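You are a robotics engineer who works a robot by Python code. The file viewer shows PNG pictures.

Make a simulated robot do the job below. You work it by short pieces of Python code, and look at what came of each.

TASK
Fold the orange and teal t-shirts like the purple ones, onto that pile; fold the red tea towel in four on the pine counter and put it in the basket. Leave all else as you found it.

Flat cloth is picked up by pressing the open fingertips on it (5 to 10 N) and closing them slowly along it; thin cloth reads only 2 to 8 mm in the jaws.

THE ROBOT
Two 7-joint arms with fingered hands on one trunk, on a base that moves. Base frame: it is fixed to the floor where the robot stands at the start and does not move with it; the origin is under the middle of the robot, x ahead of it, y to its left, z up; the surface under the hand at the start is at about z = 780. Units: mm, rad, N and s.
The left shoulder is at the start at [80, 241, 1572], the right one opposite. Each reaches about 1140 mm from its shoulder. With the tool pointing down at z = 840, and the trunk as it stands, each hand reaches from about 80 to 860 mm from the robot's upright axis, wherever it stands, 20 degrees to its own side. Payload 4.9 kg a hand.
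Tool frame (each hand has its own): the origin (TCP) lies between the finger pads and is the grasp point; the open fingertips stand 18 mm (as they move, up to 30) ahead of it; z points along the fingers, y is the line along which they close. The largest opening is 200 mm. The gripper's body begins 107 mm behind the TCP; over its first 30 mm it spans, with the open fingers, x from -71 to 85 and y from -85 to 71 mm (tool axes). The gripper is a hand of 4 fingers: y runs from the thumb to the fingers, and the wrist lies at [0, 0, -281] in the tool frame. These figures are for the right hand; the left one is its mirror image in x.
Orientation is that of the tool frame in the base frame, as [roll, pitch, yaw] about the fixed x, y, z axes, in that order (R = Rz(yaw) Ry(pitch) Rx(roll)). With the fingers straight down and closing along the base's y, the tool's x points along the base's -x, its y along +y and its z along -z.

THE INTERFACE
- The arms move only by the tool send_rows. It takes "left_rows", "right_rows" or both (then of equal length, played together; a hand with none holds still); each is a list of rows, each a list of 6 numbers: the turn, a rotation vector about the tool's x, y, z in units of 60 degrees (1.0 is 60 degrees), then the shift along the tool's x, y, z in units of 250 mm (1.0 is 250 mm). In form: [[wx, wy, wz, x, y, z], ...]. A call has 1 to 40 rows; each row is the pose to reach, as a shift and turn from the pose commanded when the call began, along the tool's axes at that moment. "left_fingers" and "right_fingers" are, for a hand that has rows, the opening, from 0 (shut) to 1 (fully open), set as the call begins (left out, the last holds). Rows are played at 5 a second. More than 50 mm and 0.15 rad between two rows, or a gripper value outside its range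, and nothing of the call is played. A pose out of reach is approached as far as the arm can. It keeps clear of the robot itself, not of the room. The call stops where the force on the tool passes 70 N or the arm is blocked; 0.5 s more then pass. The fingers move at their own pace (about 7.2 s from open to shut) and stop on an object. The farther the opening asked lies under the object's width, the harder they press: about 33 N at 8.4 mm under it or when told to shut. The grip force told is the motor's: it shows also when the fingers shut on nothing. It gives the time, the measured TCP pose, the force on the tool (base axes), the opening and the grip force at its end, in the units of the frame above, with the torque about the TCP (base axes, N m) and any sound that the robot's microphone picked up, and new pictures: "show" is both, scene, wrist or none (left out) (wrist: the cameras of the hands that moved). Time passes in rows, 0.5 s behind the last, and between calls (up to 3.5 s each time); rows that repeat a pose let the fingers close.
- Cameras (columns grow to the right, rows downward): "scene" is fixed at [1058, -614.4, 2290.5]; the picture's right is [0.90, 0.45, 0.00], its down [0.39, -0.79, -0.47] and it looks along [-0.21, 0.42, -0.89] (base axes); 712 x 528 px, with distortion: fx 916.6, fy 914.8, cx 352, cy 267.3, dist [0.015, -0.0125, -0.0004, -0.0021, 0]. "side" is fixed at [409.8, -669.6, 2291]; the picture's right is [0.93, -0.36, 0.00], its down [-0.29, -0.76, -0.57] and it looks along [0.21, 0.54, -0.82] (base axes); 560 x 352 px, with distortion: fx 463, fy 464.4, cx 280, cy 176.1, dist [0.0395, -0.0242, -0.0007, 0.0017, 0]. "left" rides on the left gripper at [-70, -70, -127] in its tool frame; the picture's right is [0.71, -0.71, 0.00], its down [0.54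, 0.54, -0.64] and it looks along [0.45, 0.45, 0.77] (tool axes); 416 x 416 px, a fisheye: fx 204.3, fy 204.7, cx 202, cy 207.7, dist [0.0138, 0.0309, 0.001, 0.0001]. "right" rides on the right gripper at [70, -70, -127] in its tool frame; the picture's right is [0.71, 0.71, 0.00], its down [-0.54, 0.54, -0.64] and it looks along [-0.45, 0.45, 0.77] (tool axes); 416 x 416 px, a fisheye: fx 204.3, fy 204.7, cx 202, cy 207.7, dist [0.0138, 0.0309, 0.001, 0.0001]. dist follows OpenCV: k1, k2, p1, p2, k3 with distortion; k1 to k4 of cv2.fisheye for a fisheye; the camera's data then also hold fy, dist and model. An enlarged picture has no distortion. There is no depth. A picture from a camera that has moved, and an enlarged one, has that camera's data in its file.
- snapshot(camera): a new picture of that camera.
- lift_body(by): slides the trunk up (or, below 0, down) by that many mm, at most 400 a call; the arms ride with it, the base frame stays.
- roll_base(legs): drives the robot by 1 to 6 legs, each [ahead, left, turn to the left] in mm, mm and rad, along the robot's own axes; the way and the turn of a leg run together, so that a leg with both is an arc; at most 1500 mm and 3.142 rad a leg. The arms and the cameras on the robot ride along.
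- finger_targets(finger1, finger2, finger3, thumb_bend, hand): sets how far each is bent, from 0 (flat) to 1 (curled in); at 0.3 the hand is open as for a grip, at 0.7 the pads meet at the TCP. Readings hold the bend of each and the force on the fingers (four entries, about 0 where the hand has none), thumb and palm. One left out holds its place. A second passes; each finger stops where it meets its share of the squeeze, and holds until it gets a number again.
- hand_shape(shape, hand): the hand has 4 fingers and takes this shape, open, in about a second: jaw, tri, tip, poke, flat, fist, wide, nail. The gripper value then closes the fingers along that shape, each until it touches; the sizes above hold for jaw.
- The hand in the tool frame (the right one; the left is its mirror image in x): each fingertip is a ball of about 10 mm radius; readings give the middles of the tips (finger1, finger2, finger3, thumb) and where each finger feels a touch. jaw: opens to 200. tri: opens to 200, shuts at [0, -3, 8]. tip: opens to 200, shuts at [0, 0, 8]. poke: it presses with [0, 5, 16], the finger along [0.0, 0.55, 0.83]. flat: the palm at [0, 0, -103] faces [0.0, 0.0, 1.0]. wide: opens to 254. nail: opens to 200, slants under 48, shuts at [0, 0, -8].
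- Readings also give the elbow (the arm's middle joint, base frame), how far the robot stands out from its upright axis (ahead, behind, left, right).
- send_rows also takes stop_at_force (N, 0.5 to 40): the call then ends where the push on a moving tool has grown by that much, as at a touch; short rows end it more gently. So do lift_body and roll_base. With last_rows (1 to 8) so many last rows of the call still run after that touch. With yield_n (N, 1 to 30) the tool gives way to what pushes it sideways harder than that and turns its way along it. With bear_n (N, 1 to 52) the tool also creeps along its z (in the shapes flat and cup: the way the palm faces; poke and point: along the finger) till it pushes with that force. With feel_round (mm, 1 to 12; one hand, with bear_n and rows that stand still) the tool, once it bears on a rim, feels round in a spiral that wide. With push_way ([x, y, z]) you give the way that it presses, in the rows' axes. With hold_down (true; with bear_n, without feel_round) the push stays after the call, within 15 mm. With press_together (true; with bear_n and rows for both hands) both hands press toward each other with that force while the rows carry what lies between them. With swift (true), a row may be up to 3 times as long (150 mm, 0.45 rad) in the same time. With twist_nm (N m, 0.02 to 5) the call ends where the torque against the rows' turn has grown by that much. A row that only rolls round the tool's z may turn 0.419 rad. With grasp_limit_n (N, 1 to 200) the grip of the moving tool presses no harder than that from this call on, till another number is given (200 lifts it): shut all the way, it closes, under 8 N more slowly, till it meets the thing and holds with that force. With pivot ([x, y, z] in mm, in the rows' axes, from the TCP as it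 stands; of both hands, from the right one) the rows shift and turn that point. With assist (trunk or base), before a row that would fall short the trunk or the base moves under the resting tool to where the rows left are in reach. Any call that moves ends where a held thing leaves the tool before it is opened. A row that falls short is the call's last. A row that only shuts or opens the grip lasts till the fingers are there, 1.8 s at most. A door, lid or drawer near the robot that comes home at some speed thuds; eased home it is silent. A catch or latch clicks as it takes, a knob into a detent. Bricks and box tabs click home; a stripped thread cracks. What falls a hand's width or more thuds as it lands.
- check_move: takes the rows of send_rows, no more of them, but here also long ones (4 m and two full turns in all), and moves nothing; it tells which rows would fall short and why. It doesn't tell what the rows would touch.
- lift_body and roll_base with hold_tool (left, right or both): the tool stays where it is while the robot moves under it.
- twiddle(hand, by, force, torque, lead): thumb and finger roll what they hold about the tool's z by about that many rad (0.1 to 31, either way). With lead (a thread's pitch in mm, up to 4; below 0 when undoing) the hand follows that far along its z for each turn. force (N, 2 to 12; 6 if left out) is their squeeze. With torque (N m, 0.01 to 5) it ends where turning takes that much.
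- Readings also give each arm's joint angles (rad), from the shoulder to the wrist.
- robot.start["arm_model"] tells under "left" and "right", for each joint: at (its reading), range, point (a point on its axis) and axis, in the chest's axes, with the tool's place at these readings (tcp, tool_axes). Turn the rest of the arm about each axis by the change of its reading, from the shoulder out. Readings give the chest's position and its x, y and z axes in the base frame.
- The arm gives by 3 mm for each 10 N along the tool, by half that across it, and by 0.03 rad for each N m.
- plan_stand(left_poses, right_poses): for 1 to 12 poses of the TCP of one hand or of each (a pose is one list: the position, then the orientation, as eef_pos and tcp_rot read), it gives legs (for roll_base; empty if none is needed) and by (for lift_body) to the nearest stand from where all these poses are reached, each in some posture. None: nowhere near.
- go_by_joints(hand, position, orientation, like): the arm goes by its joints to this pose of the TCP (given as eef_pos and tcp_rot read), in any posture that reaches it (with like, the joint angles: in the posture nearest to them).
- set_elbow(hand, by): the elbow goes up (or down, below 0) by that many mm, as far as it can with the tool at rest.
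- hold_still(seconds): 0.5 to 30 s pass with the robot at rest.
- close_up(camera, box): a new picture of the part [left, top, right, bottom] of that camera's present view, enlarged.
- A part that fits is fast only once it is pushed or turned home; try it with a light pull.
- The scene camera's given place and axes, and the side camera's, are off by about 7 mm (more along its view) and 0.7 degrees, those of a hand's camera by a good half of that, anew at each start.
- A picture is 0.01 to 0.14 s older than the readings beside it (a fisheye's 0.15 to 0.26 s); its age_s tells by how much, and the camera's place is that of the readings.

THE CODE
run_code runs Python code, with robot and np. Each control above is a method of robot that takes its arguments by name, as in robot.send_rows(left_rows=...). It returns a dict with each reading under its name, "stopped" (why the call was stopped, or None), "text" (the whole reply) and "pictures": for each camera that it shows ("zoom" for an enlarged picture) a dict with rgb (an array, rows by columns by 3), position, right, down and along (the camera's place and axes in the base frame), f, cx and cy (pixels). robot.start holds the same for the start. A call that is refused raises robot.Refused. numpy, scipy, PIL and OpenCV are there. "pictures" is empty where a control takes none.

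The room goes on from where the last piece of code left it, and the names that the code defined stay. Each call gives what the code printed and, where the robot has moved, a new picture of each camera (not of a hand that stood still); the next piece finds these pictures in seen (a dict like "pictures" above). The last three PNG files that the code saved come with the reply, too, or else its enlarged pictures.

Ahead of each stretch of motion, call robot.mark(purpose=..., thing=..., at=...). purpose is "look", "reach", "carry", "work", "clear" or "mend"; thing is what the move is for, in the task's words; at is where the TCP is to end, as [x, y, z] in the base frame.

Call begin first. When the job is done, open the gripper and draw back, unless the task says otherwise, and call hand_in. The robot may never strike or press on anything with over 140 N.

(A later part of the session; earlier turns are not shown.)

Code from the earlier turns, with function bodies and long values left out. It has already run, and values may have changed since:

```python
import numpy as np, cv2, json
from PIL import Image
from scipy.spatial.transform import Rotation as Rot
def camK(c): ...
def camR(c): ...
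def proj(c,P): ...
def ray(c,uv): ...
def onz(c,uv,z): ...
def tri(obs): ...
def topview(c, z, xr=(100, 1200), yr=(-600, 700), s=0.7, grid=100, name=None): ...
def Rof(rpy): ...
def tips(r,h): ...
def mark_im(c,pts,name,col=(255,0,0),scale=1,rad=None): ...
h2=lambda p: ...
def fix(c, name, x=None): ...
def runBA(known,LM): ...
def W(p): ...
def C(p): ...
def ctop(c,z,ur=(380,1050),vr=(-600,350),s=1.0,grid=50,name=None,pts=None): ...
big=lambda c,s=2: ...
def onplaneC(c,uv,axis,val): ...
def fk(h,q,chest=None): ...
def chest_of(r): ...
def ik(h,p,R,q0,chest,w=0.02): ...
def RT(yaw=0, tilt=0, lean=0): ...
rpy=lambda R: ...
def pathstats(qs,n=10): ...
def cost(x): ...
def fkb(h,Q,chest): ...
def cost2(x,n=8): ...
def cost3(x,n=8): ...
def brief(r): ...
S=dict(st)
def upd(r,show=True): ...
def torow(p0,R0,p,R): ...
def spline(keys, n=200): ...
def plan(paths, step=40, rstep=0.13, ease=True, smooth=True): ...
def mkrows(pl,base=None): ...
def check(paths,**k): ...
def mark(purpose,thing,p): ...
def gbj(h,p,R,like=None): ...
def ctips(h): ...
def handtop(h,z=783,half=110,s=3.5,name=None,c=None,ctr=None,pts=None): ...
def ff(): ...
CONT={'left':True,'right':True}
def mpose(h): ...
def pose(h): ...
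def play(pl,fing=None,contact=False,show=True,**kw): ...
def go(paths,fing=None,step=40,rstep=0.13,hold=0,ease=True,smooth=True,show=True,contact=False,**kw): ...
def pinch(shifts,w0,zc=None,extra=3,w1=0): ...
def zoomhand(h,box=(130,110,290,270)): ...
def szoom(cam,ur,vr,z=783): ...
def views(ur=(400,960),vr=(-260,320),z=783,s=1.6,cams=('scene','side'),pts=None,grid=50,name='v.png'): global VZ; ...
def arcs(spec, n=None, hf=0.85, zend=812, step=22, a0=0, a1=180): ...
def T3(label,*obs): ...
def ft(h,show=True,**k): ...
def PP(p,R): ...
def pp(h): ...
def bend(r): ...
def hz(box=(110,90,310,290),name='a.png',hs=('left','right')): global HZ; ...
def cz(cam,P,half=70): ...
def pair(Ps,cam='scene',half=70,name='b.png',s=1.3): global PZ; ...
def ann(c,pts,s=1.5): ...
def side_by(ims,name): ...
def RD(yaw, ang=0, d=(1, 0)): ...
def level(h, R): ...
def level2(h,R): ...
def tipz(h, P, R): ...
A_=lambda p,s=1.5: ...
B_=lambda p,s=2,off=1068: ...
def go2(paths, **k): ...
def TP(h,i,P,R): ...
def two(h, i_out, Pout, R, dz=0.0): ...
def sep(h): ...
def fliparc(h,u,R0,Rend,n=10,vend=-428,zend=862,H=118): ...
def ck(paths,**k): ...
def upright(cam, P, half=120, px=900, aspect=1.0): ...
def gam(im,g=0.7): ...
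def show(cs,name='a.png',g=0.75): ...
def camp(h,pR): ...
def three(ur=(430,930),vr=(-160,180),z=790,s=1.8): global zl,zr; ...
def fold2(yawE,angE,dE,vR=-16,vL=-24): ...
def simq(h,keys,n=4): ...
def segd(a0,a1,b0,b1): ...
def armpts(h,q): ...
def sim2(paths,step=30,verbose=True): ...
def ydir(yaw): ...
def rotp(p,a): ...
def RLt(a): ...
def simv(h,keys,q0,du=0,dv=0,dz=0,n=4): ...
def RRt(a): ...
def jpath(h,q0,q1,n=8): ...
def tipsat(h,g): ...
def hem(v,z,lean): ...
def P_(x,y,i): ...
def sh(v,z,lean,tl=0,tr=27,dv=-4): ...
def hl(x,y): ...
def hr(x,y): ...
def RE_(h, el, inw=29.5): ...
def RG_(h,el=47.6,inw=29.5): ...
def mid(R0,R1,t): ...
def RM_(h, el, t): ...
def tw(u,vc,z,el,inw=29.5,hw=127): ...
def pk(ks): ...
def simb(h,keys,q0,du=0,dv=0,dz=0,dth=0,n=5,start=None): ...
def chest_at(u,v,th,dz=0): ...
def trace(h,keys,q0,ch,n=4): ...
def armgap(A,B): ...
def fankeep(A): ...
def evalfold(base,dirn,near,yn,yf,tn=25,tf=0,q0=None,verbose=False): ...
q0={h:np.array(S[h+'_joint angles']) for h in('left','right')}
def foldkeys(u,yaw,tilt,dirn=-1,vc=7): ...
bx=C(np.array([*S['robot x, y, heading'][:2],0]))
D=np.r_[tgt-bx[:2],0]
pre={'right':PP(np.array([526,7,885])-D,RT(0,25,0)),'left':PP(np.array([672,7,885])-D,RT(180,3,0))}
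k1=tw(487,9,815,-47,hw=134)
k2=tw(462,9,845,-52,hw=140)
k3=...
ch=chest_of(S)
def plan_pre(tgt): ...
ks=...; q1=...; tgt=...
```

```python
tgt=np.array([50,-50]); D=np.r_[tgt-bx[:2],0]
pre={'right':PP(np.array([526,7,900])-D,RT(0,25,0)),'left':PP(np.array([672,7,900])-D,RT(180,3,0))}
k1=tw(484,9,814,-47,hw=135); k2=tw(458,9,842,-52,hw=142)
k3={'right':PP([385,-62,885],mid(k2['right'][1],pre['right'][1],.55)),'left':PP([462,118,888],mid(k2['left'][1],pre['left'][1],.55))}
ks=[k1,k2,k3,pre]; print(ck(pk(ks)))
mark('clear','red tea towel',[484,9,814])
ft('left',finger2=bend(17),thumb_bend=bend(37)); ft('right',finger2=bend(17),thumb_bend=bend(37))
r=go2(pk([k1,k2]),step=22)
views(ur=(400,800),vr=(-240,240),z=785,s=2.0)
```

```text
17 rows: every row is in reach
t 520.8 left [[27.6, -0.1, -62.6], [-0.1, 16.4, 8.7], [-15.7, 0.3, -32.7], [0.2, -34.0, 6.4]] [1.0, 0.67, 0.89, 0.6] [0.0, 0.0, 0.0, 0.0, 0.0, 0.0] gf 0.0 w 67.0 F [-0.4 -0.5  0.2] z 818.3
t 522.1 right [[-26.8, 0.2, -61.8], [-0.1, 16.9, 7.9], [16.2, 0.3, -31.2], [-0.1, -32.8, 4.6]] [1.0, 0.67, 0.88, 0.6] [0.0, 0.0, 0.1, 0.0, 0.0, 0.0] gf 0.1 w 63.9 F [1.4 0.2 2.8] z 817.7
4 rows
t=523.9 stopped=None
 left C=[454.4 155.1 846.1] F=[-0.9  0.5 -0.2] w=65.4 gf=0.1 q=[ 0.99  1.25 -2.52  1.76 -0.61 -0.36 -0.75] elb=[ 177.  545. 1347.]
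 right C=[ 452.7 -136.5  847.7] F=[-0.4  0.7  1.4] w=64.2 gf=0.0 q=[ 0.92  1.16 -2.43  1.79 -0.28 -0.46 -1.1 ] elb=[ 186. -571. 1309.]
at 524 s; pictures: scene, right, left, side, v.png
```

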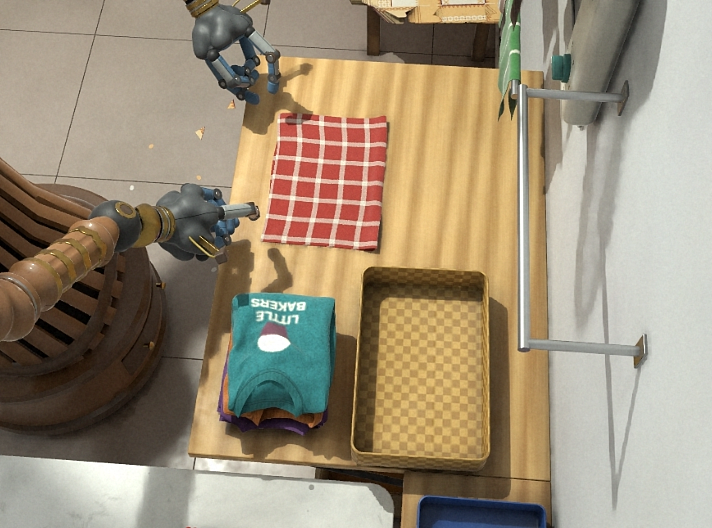

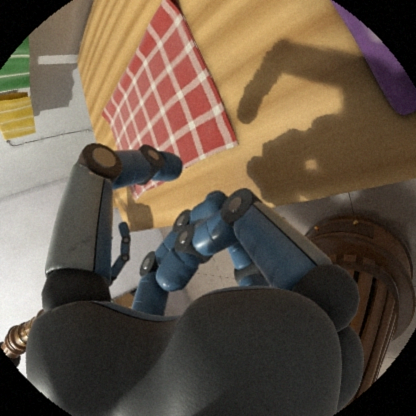

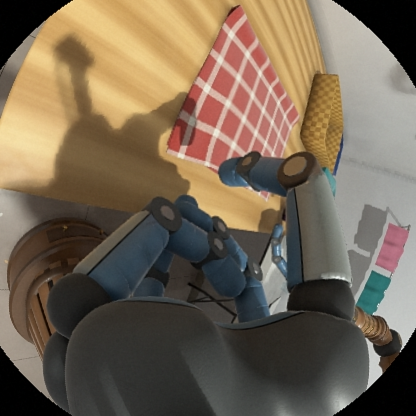

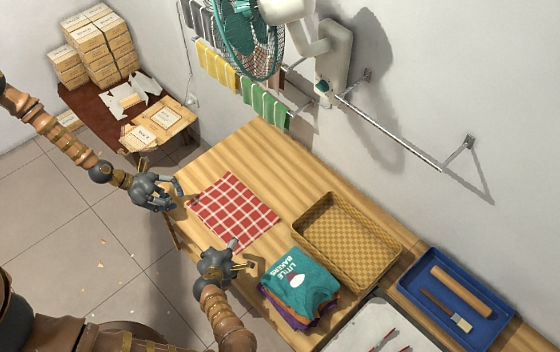

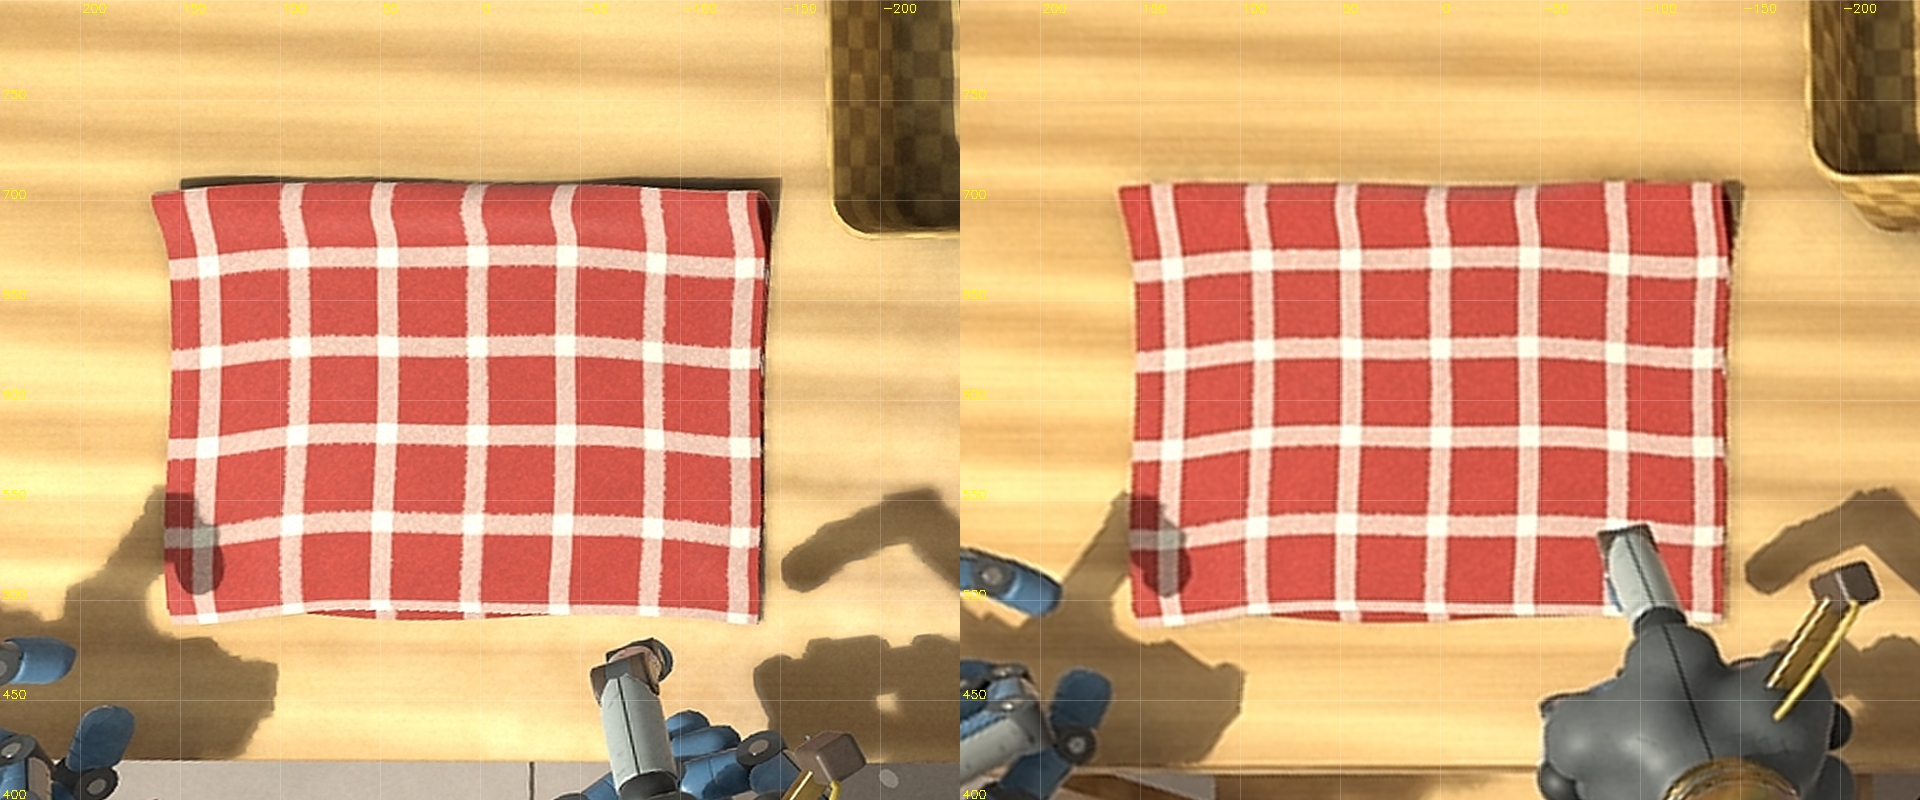

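```python
mark('reach','red tea towel: middle line for the second fold',[526,8,850])
r=go2(pk([k3,pre]),step=35)
xy=S['robot x, y, heading']; b=C(np.array([xy[0],xy[1],0])); hd=xy[2]-np.radians(22.44)
d=Rot.from_euler('z',-hd).apply(np.r_[tgt-b[:2],0]); print(d)
if not r['stopped']:
    r=upd(robot.roll_base(legs=[[float(d[0]),float(d[1]),0.0]])); CONT['left']=False;CONT['right']=False
if not r['stopped']:
    r=upd(robot.lift_body(by=-50))
print(pp('left'),pp('right'),S['chest position'])
```

```text
15 rows
t=527.4 stopped=None
 left C=[466.9  29.2 907.8] F=[-0.8 -1.1  0.2] w=65.4 gf=0.1 q=[ 0.53  1.2  -1.96  1.66  1.09 -1.23 -0.27] elb=[ 304.  385. 1341.]
 right C=[318.  29. 908.] F=[2.2 0.1 2.5] w=64.5 gf=0.0 q=[ 1.    0.27 -2.05  2.01 -0.14 -1.66 -0.51] elb=[  12. -337. 1081.]
[204.98970846 -22.54269438   0.        ]
t=529.8 stopped=None
 left C=[668.9   5.5 907.2] F=[0.2 0.1 2. ] w=65.4 gf=0.1 q=[ 0.53  1.2  -1.96  1.66  1.09 -1.23 -0.27] elb=[ 506.  362. 1340.]
 right C=[520.4   5.9 907.6] F=[ 0.5 -0.   0.8] w=64.5 gf=0.1 q=[ 1.    0.27 -2.05  2.   -0.14 -1.66 -0.52] elb=[ 214. -360. 1081.]
t=531.0 stopped=None
 left C=[668.    5.9 858. ] F=[-0.5 -2.1  0.8] w=65.4 gf=0.0 q=[ 0.53  1.2  -1.97  1.66  1.09 -1.23 -0.26] elb=[ 506.  362. 1291.]
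 right C=[519.7   6.3 858.5] F=[-0.3 -0.3 -0.9] w=64.5 gf=0.1 q=[ 1.    0.27 -2.04  2.   -0.14 -1.66 -0.52] elb=[ 214. -359. 1031.]
[668.40714468   5.91693831 850.00965365] [523.0378549    6.40620323 851.24868228] [70.2, -26.2, 1466.6]
at 531 s; pictures: scene, right, left, side
```

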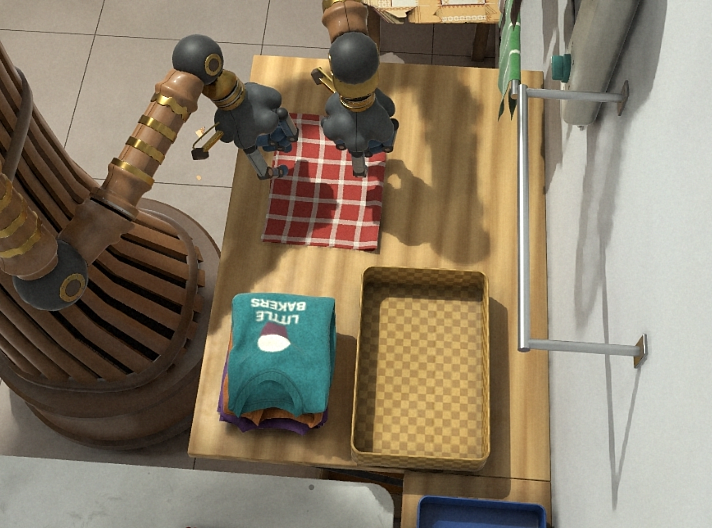

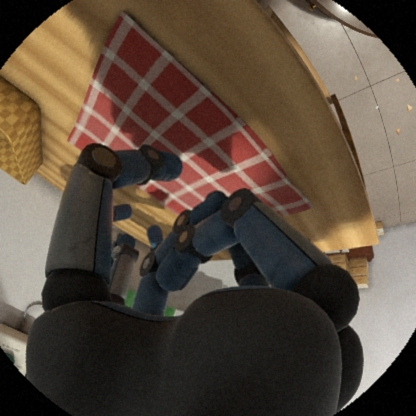

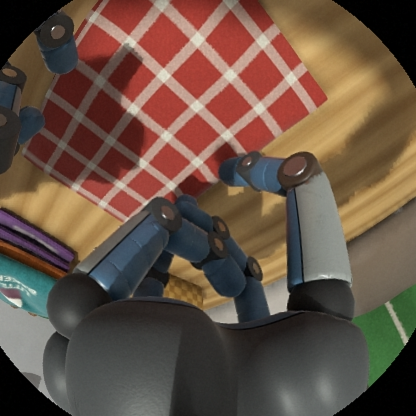

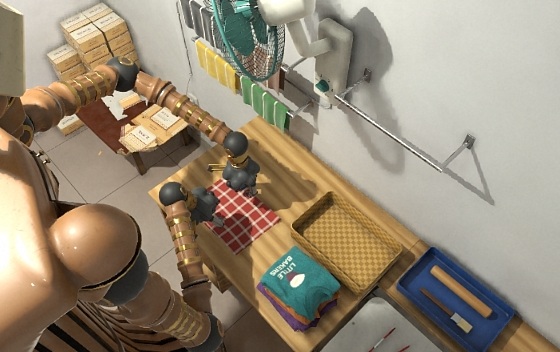

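```python
ft('left',finger2=bend(34),thumb_bend=bend(37)); ft('right',finger2=bend(33),thumb_bend=bend(37))
def centred(h,c,R):
    # both pinch tips level, their middle at c
    g=two(h,1,[0,0,0],R); t=tipsat(h,g); return (g[0]+np.array(c,float)-(t[0]+t[1])/2,g[1])
G={'right':centred('right',[524,8,791],RT(0,25,0)),'left':centred('left',[670,6,791],RT(180,3,0))}
for h in G: print(h,np.round(tipsat(h,G[h])))
F0={h:C(S[h+'_wrist_force']) for h in G}
up=lambda g,d:(g[0]+[0,0,d],g[1])
r=go({h:[up(G[h],14),G[h]] for h in G},step=14,hold=2,contact=True)
for h in G: print(h,np.round(ctips(h)[[1,3]],1),np.round(C(S[h+'_wrist_force'])-F0[h],1),S[h+'_finger forces'])
c1=upright('scene',[600,8,795],half=130,px=900); show([c1]); hz(name='b.png')
```

```text
t 532.1 left [[27.6, -0.1, -62.6], [-0.9, 34.1, 8.7], [-15.7, 0.3, -32.7], [-0.4, -32.7, 4.5]] [1.0, 0.6, 0.89, 0.6] [0.0, 0.1, 0.0, 0.0, 0.0, 0.0] gf 0.0 w 65.4 F [-0.3 -2.1  0.6] z 857.5
t 533.6 right [[-26.8, 0.2, -61.8], [0.6, 34.4, 7.9], [16.7, -0.1, -31.6], [-0.4, -34.3, 6.0]] [1.0, 0.6, 0.88, 0.6] [0.0, 0.0, 0.1, 0.0, 0.0, 0.1] gf 0.1 w 65.4 F [-1.1  0.3 -1.2] z 857.3
right [[523.  42. 791.]
 [525. -26. 791.]]
left [[670. -28. 791.]
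 [670.  40. 791.]]
7 rows
t=535.5 stopped=None
 left C=[669.4   7.4 798.3] F=[ 0.2 -1.7  4.3] w=64.5 gf=0.0 q=[ 0.55  1.11 -2.    1.56  1.04 -1.12 -0.34] elb=[ 486.  361. 1254.]
 right C=[520.8   7.9 798. ] F=[1.  1.3 5. ] w=62.0 gf=0.3 q=[ 1.03  0.31 -2.12  1.89 -0.11 -1.49 -0.45] elb=[ 219. -377. 1035.]
right [[524.9  42.1 792.5]
 [523.1 -22.3 793.9]] [2.  1.  6.2] [0.1, 1.1, 0.0, 0.1, 0.0, 0.0]
left [[670.4 -28.3 792.1]
 [669.3  38.9 791.6]] [0.4 0.4 3.7] [0.0, 0.0, 0.0, 0.0, 0.1, 0.0]
at 535 s; pictures: scene, right, left, side, a.png, b.png
```

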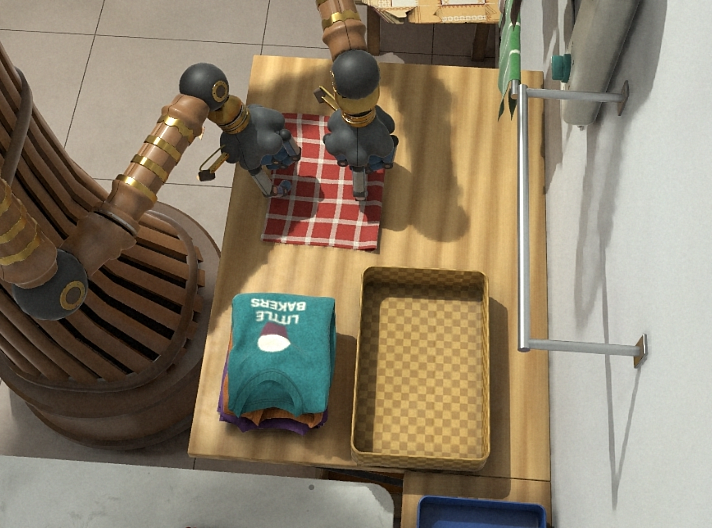

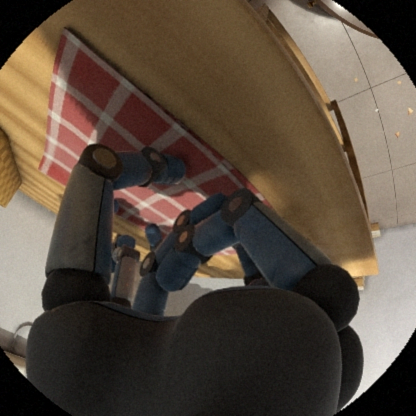

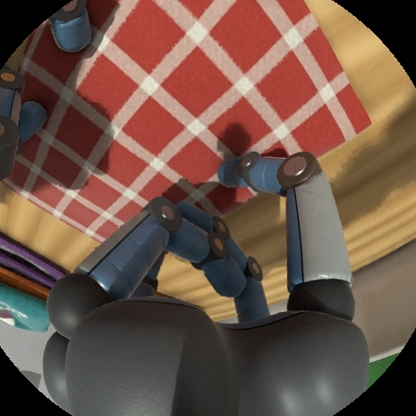

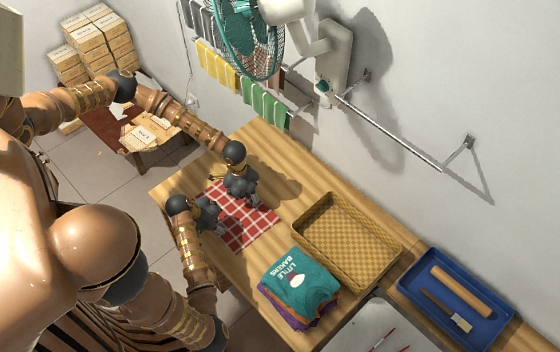

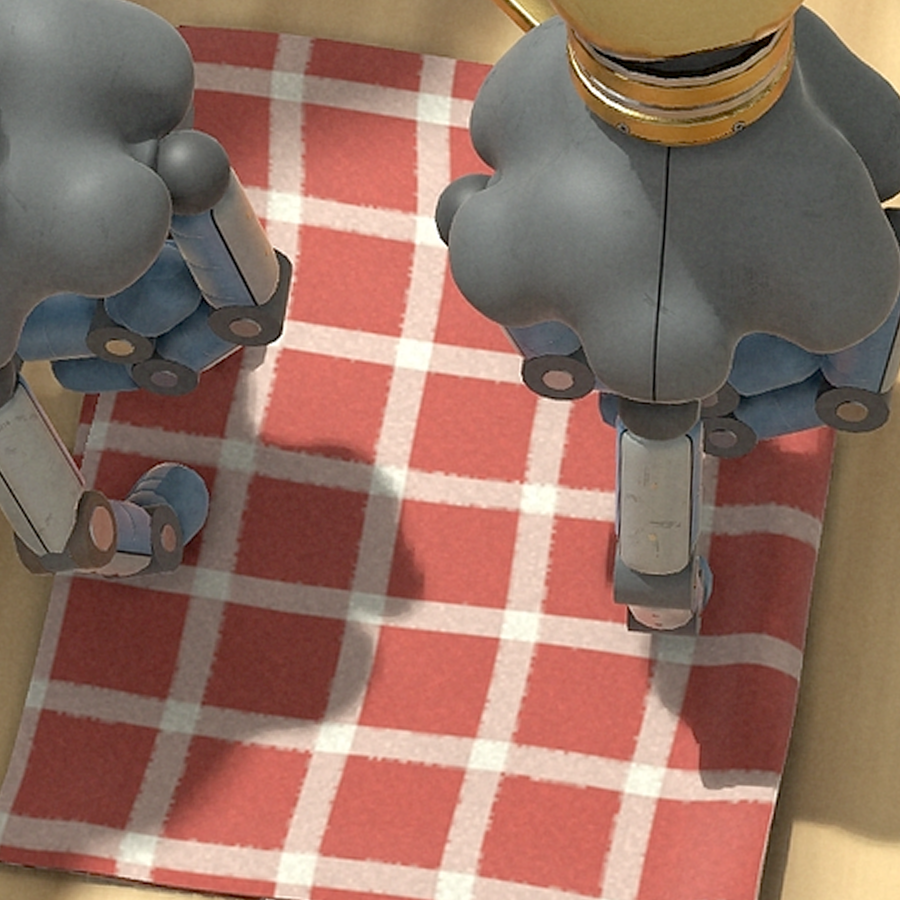

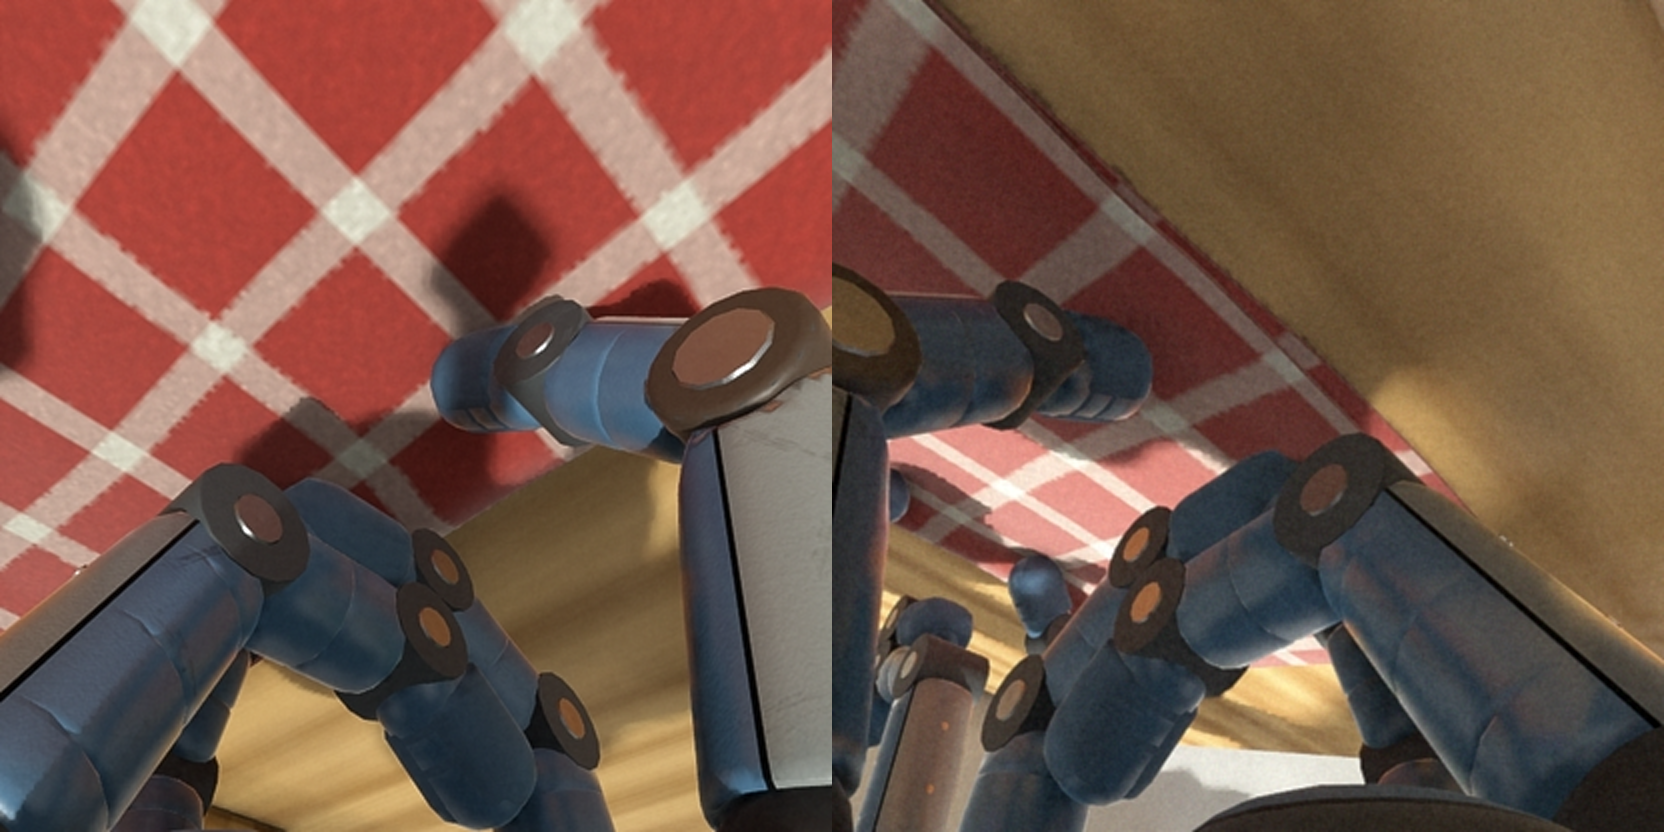

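```python
G={'right':up(G['right'],-1.2),'left':up(G['left'],-2.2)}
r=go({h:[G[h]] for h in G},hold=2,contact=True)
for h in G: print(h,np.round(ctips(h)[[1,3]],1),np.round(C(S[h+'_wrist_force'])-F0[h],1))
mark('work','red tea towel: second fold',[600,8,798])
ft('left',finger2=bend(21),thumb_bend=bend(23))
ft('right',finger2=0.74,thumb_bend=0.74)
ft('left',finger2=0.74,thumb_bend=0.74)
upd(robot.hold_still(seconds=0.5),False)
for h in G: print(h,sep(h),np.round(ctips(h)[[1,3]],1),np.round(C(S[h+'_wrist_force'])-F0[h],1),S[h+'_finger forces'])
c1=upright('scene',[600,8,795],half=160,px=900); c2=upright('side',[600,8,795],half=160,px=900); show([c1,c2]); hz(name='b.png')
```

```text
3 rows
t=536.6 stopped=None
 left C=[669.4   7.5 798. ] F=[ 0.1 -1.4  7.7] w=64.2 gf=0.1 q=[ 0.55  1.11 -2.    1.56  1.04 -1.12 -0.34] elb=[ 486.  361. 1254.]
 right C=[521.4   8.  798.5] F=[1.4 0.3 9.4] w=52.7 gf=1.3 q=[ 1.03  0.31 -2.12  1.89 -0.11 -1.49 -0.44] elb=[ 219. -377. 1035.]
right [[524.1  41.7 792.5]
 [519.3 -18.6 801.5]] [ 2.5 -0.  10.6]
left [[670.4 -28.2 791.8]
 [669.2  38.9 791.7]] [0.3 0.6 7.1]
t 537.9 left [[27.6, -0.1, -62.6], [-0.2, 22.0, 7.3], [-15.7, 0.3, -32.7], [0.3, -20.9, 4.9]] [1.0, 0.65, 0.89, 0.64] [0.1, 0.0, 0.0, 0.1, 0.0, 0.0] gf 0.1 w 60.8 F [ 0.5 -3.8  6.9] z 798.3
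t 539.0 right [[-26.8, 0.2, -61.8], [-2.0, 25.5, 8.7], [16.7, -0.1, -31.6], [0.1, 5.3, -6.1]] [1.0, 0.63, 0.88, 0.76] [0.1, 3.4, 0.1, 0.0, 0.1, 0.0] gf 1.9 w 47.4 F [3.  1.3 8. ] z 798.6
t 540.3 left [[27.6, -0.1, -62.6], [-0.2, 13.2, 7.9], [-15.7, 0.3, -32.7], [-0.2, -6.9, 6.4]] [1.0, 0.69, 0.89, 0.71] [0.0, 0.1, 0.0, 0.1, 0.1, 0.1] gf 0.1 w 59.2 F [-0.5 -3.7  9.2] z 798.8
right 20.2 [[528.3  26.4 792.7]
 [518.4  11.7 802.4]] [4.2 0.7 8.2] [0.1, 4.8, 0.1, 0.0, 0.1, 0.1]
left 20.2 [[669.5  -7.4 791.7]
 [669.4  12.7 792. ]] [-0.5 -1.6  8.6] [0.0, 0.0, 0.0, 0.0, 0.0, 0.0]
at 541 s; pictures: scene, right, left, side, a.png, b.png
```

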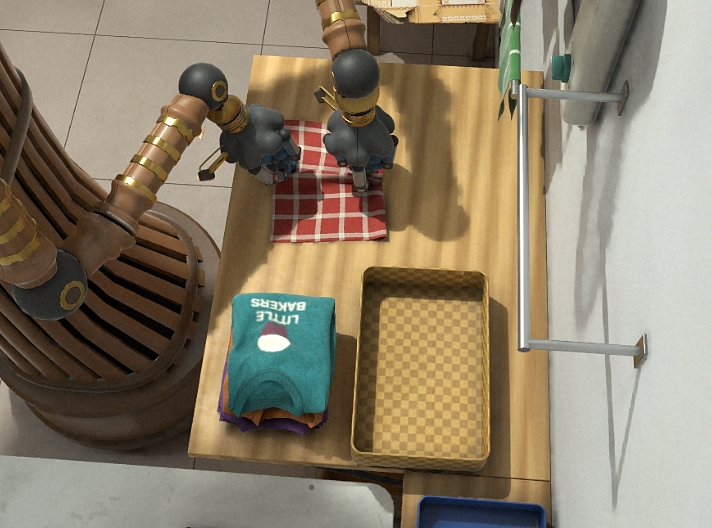

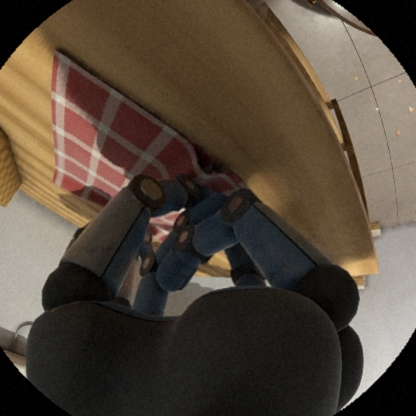

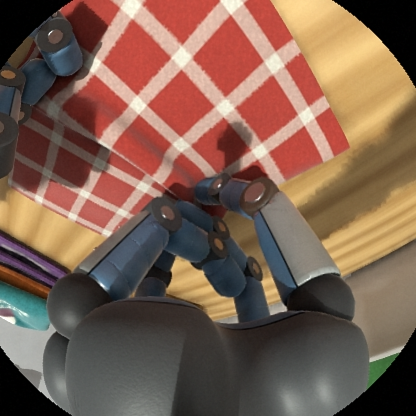

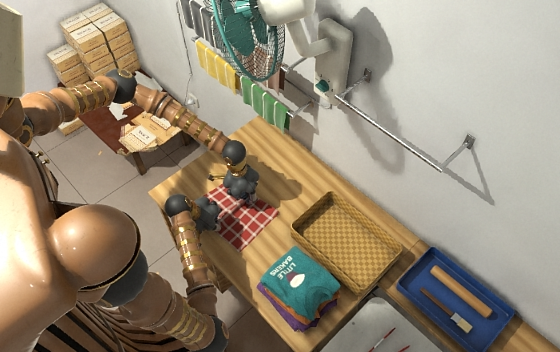

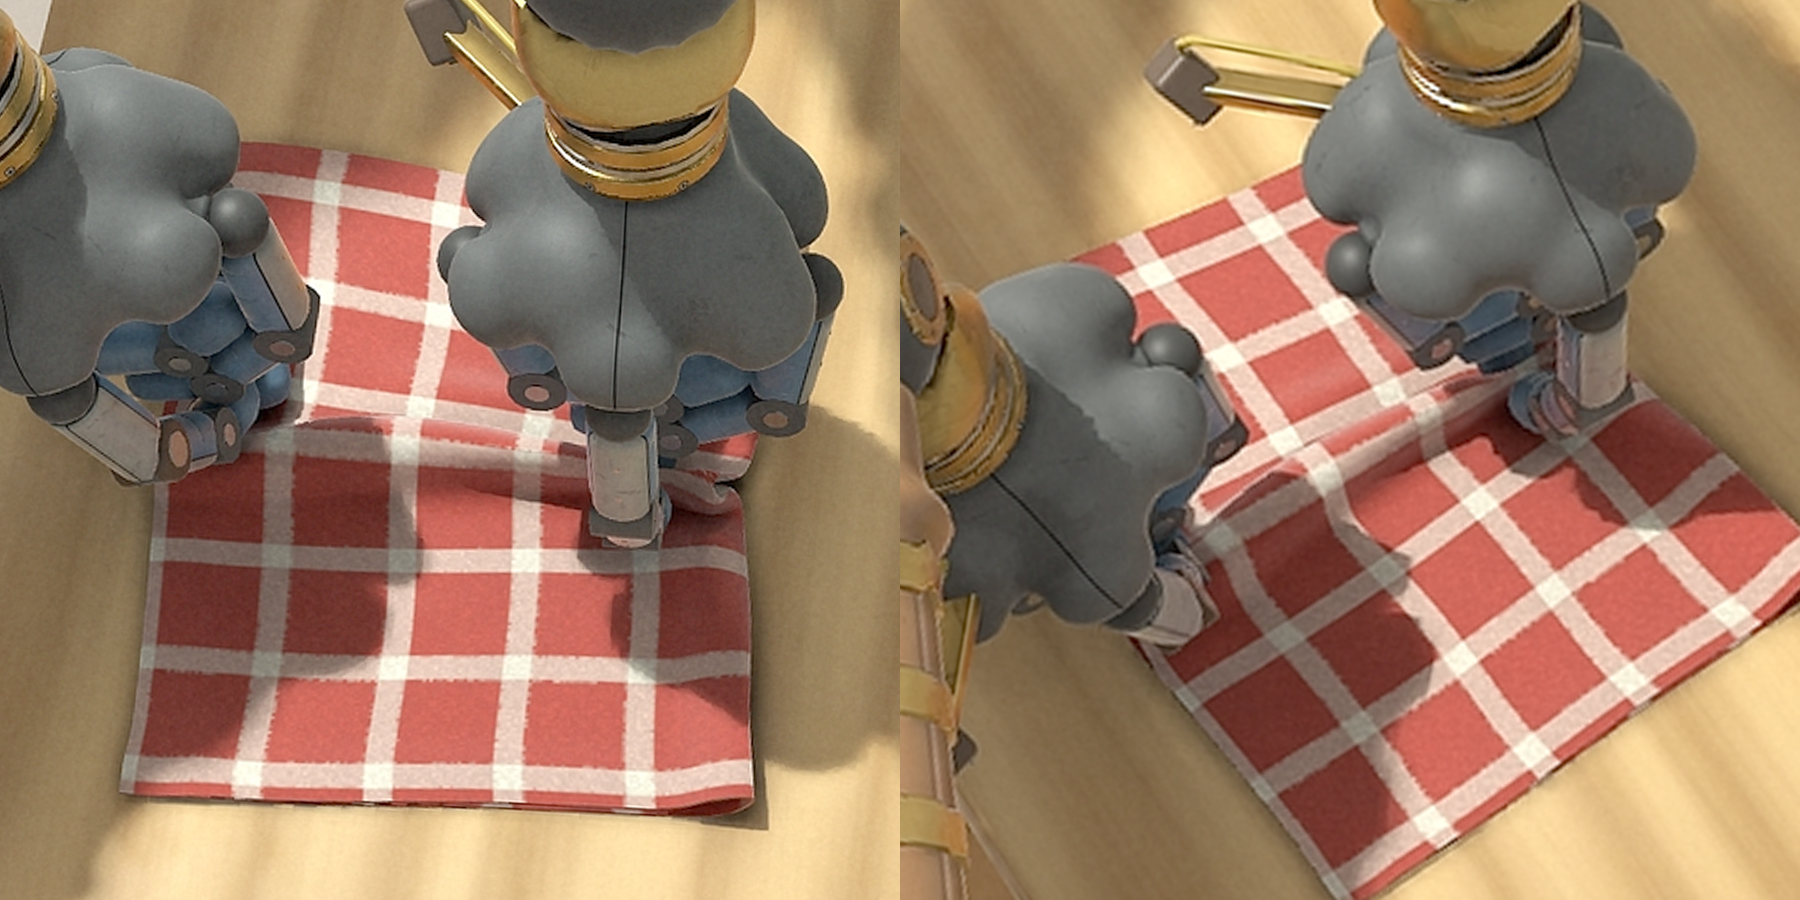

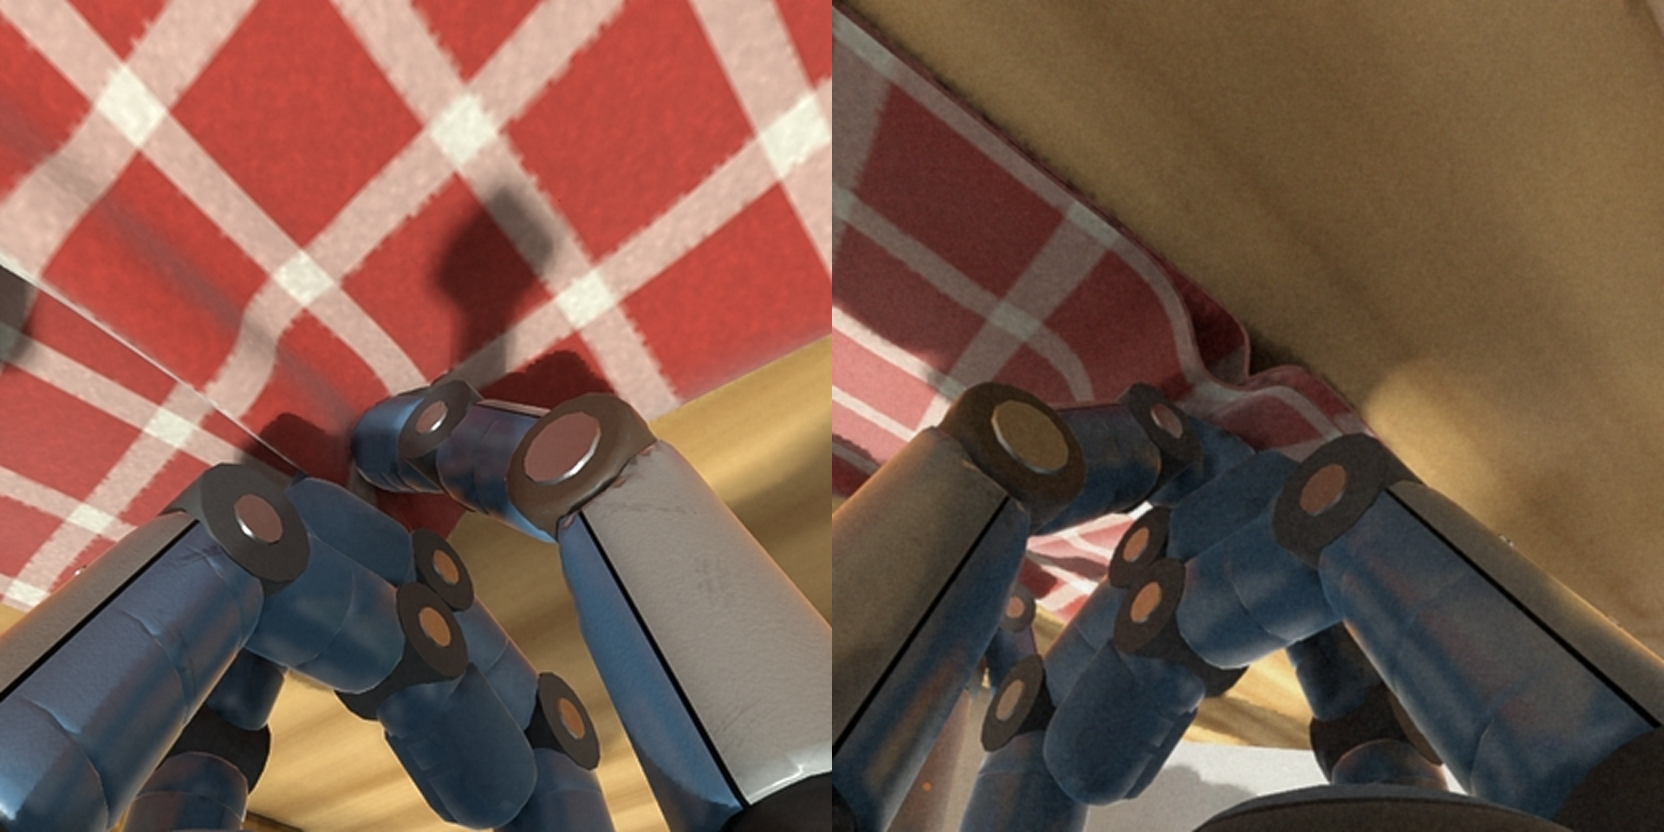

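```python
z=robot.close_up(camera='right',box=[160,130,270,240])['pictures']['zoom']
Image.fromarray(gam(z['rgb'],0.55)).resize((900,900),Image.LANCZOS).save('a.png')
z2=robot.close_up(camera='left',box=[0,40,140,180])['pictures']['zoom']
Image.fromarray(gam(z2['rgb'],0.65)).resize((900,900),Image.LANCZOS).save('b.png')
views(ur=(440,760),vr=(-200,200),z=785,s=2.4)
print(S['right_fingertips'],S['right_bend'],[ (k,S[k]) for k in S if 'touch' in k])
```

```text
[[-26.8, 0.2, -61.8], [-4.7, 17.3, 9.1], [16.7, -0.1, -31.6], [0.1, 3.1, -4.4]] [1.0, 0.67, 0.88, 0.76] [('left_touch', [None, None, None, [-6.3, -10.3, 22.5]]), ('right_touch', [None, [-0.8, 12.8, 15.9], None, None])]
at 541 s; pictures: a.png, b.png, v.png
```

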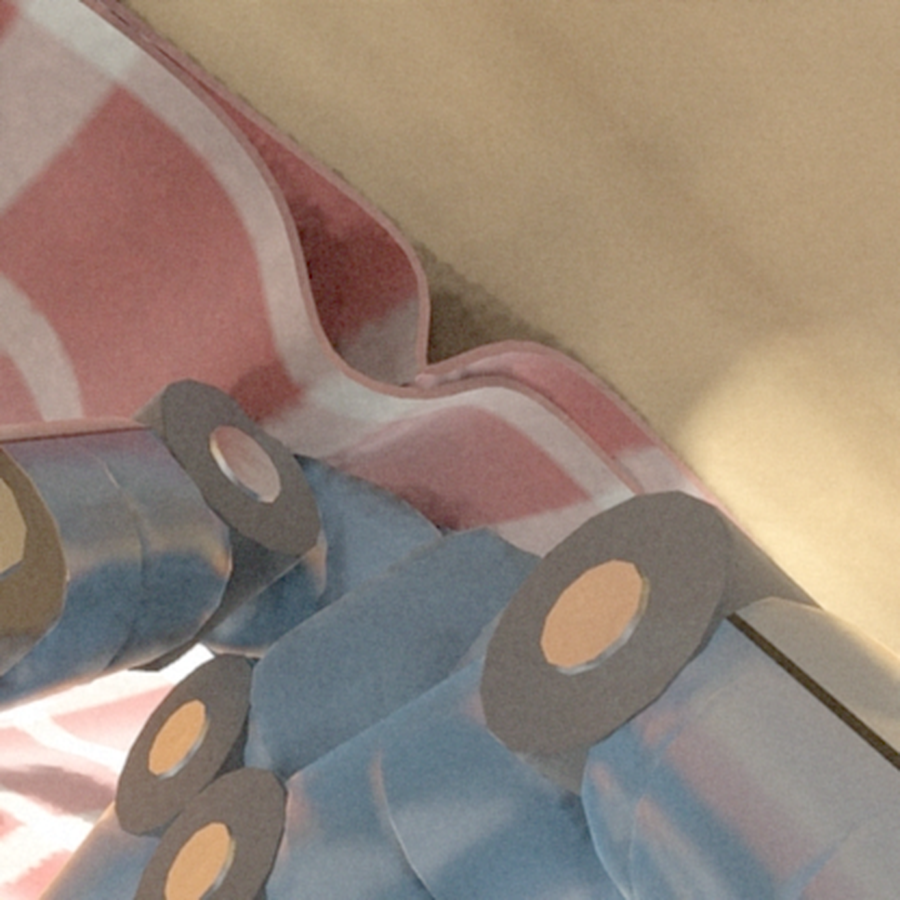

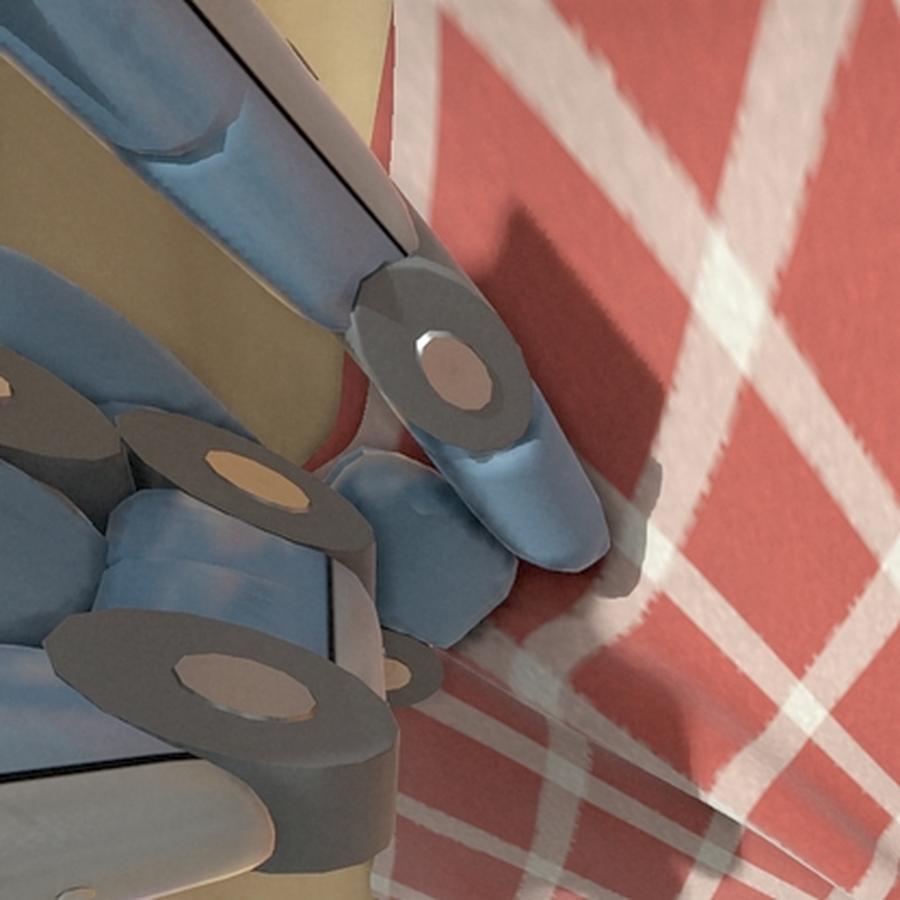

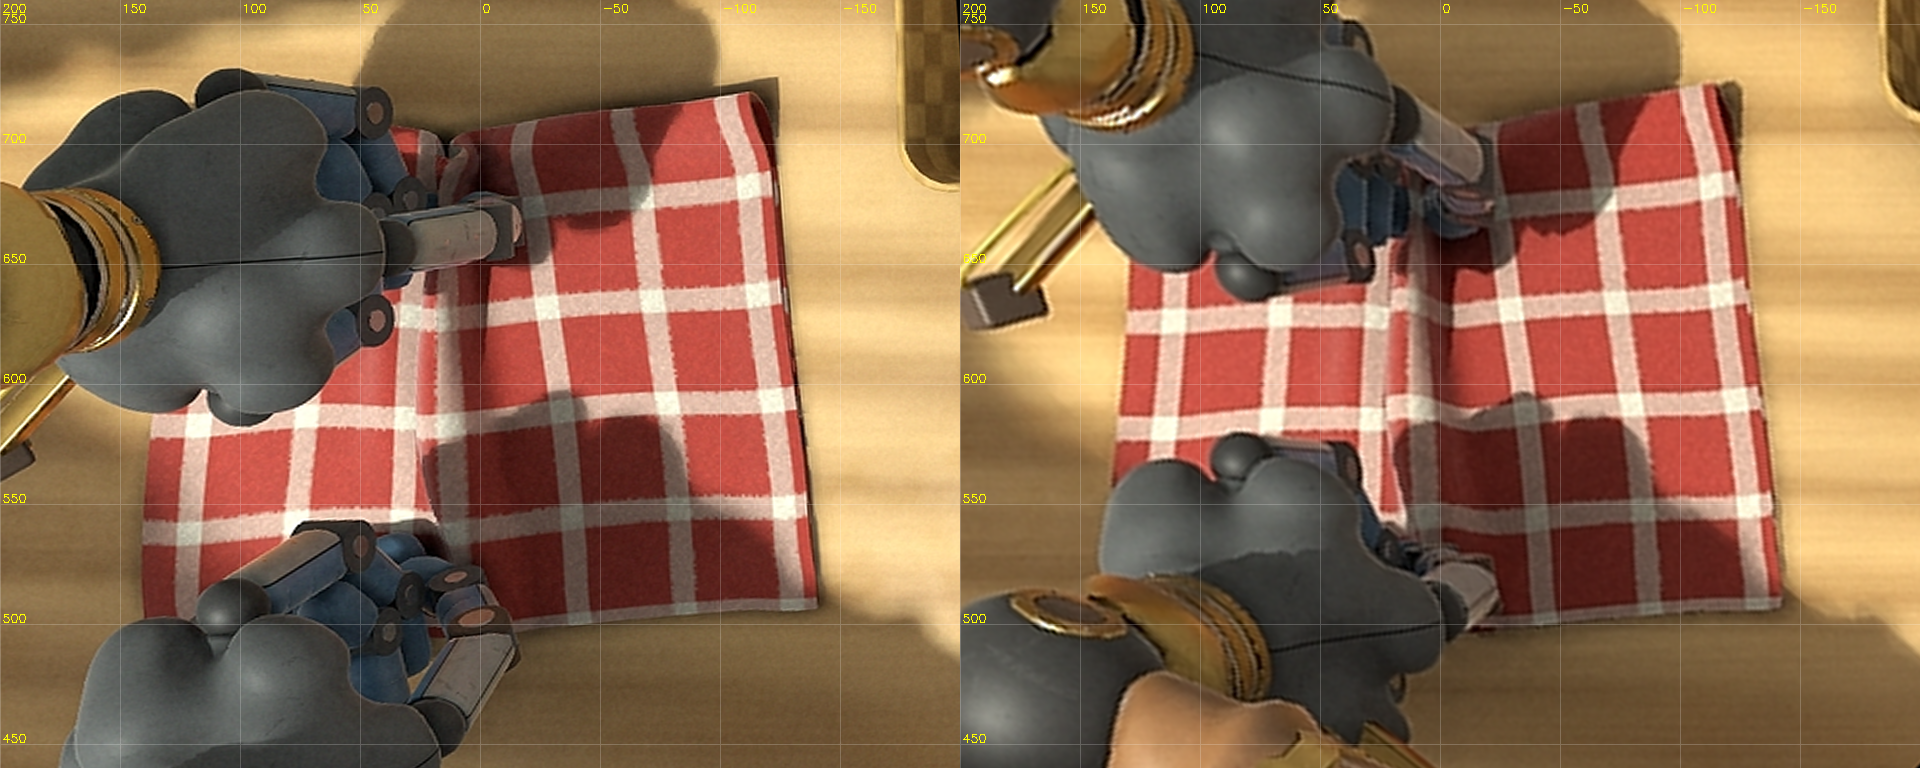

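```python
mark('mend','red tea towel: near pinch again',[521,8,820])
r=go2({'right':[up(G['right'],24)]},step=14)
ft('right',finger2=bend(26),thumb_bend=bend(38))
print(sep('left'),np.round(ctips('right')[[1,3]],1))
views(ur=(440,760),vr=(-200,200),z=785,s=2.4)
z=robot.close_up(camera='right',box=[110,90,290,270])['pictures']['zoom']
Image.fromarray(gam(z['rgb'],0.55)).resize((900,900),Image.LANCZOS).save('a.png')
```

```text
2 rows
t=542.1 stopped=stopped in row 2 (right hand): the held thing left the tool; the commanded pose is now the measured one
 left C=[669.1   6.4 799.4] F=[-0.1 -1.9  2.8] w=59.5 gf=0.1 q=[ 0.56  1.11 -2.    1.57  1.04 -1.11 -0.34] elb=[ 485.  362. 1253.]
 right C=[521.    7.6 819.9] F=[ 1.  -0.4  2.1] w=51.5 gf=0.1 q=[ 1.02  0.31 -2.1   1.93 -0.11 -1.55 -0.46] elb=[ 221. -375. 1035.]
1 rows
t=542.4 stopped=None
 left C=[669.    6.5 799.4] F=[-0.2 -2.   2.9] w=59.5 gf=0.1 q=[ 0.56  1.11 -2.    1.57  1.04 -1.11 -0.34] elb=[ 486.  362. 1254.]
 right C=[521.    7.4 820. ] F=[ 1.  -0.5  1.8] w=52.1 gf=0.0 q=[ 1.02  0.31 -2.1   1.93 -0.11 -1.55 -0.46] elb=[ 221. -375. 1035.]
t 543.7 right [[-26.8, 0.2, -61.8], [0.0, 26.6, 7.1], [16.7, -0.1, -31.6], [-0.6, -35.5, 5.6]] [1.0, 0.63, 0.88, 0.59] [0.0, 0.0, 0.0, 0.1, 0.0, 0.0] gf 0.0 w 65.4 F [ 1.2 -0.5  2.1] z 819.8
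20.2 [[523.5  34.2 814.2]
 [524.4 -28.  813.9]]
at 544 s; pictures: scene, right, side, v.png, a.png
```

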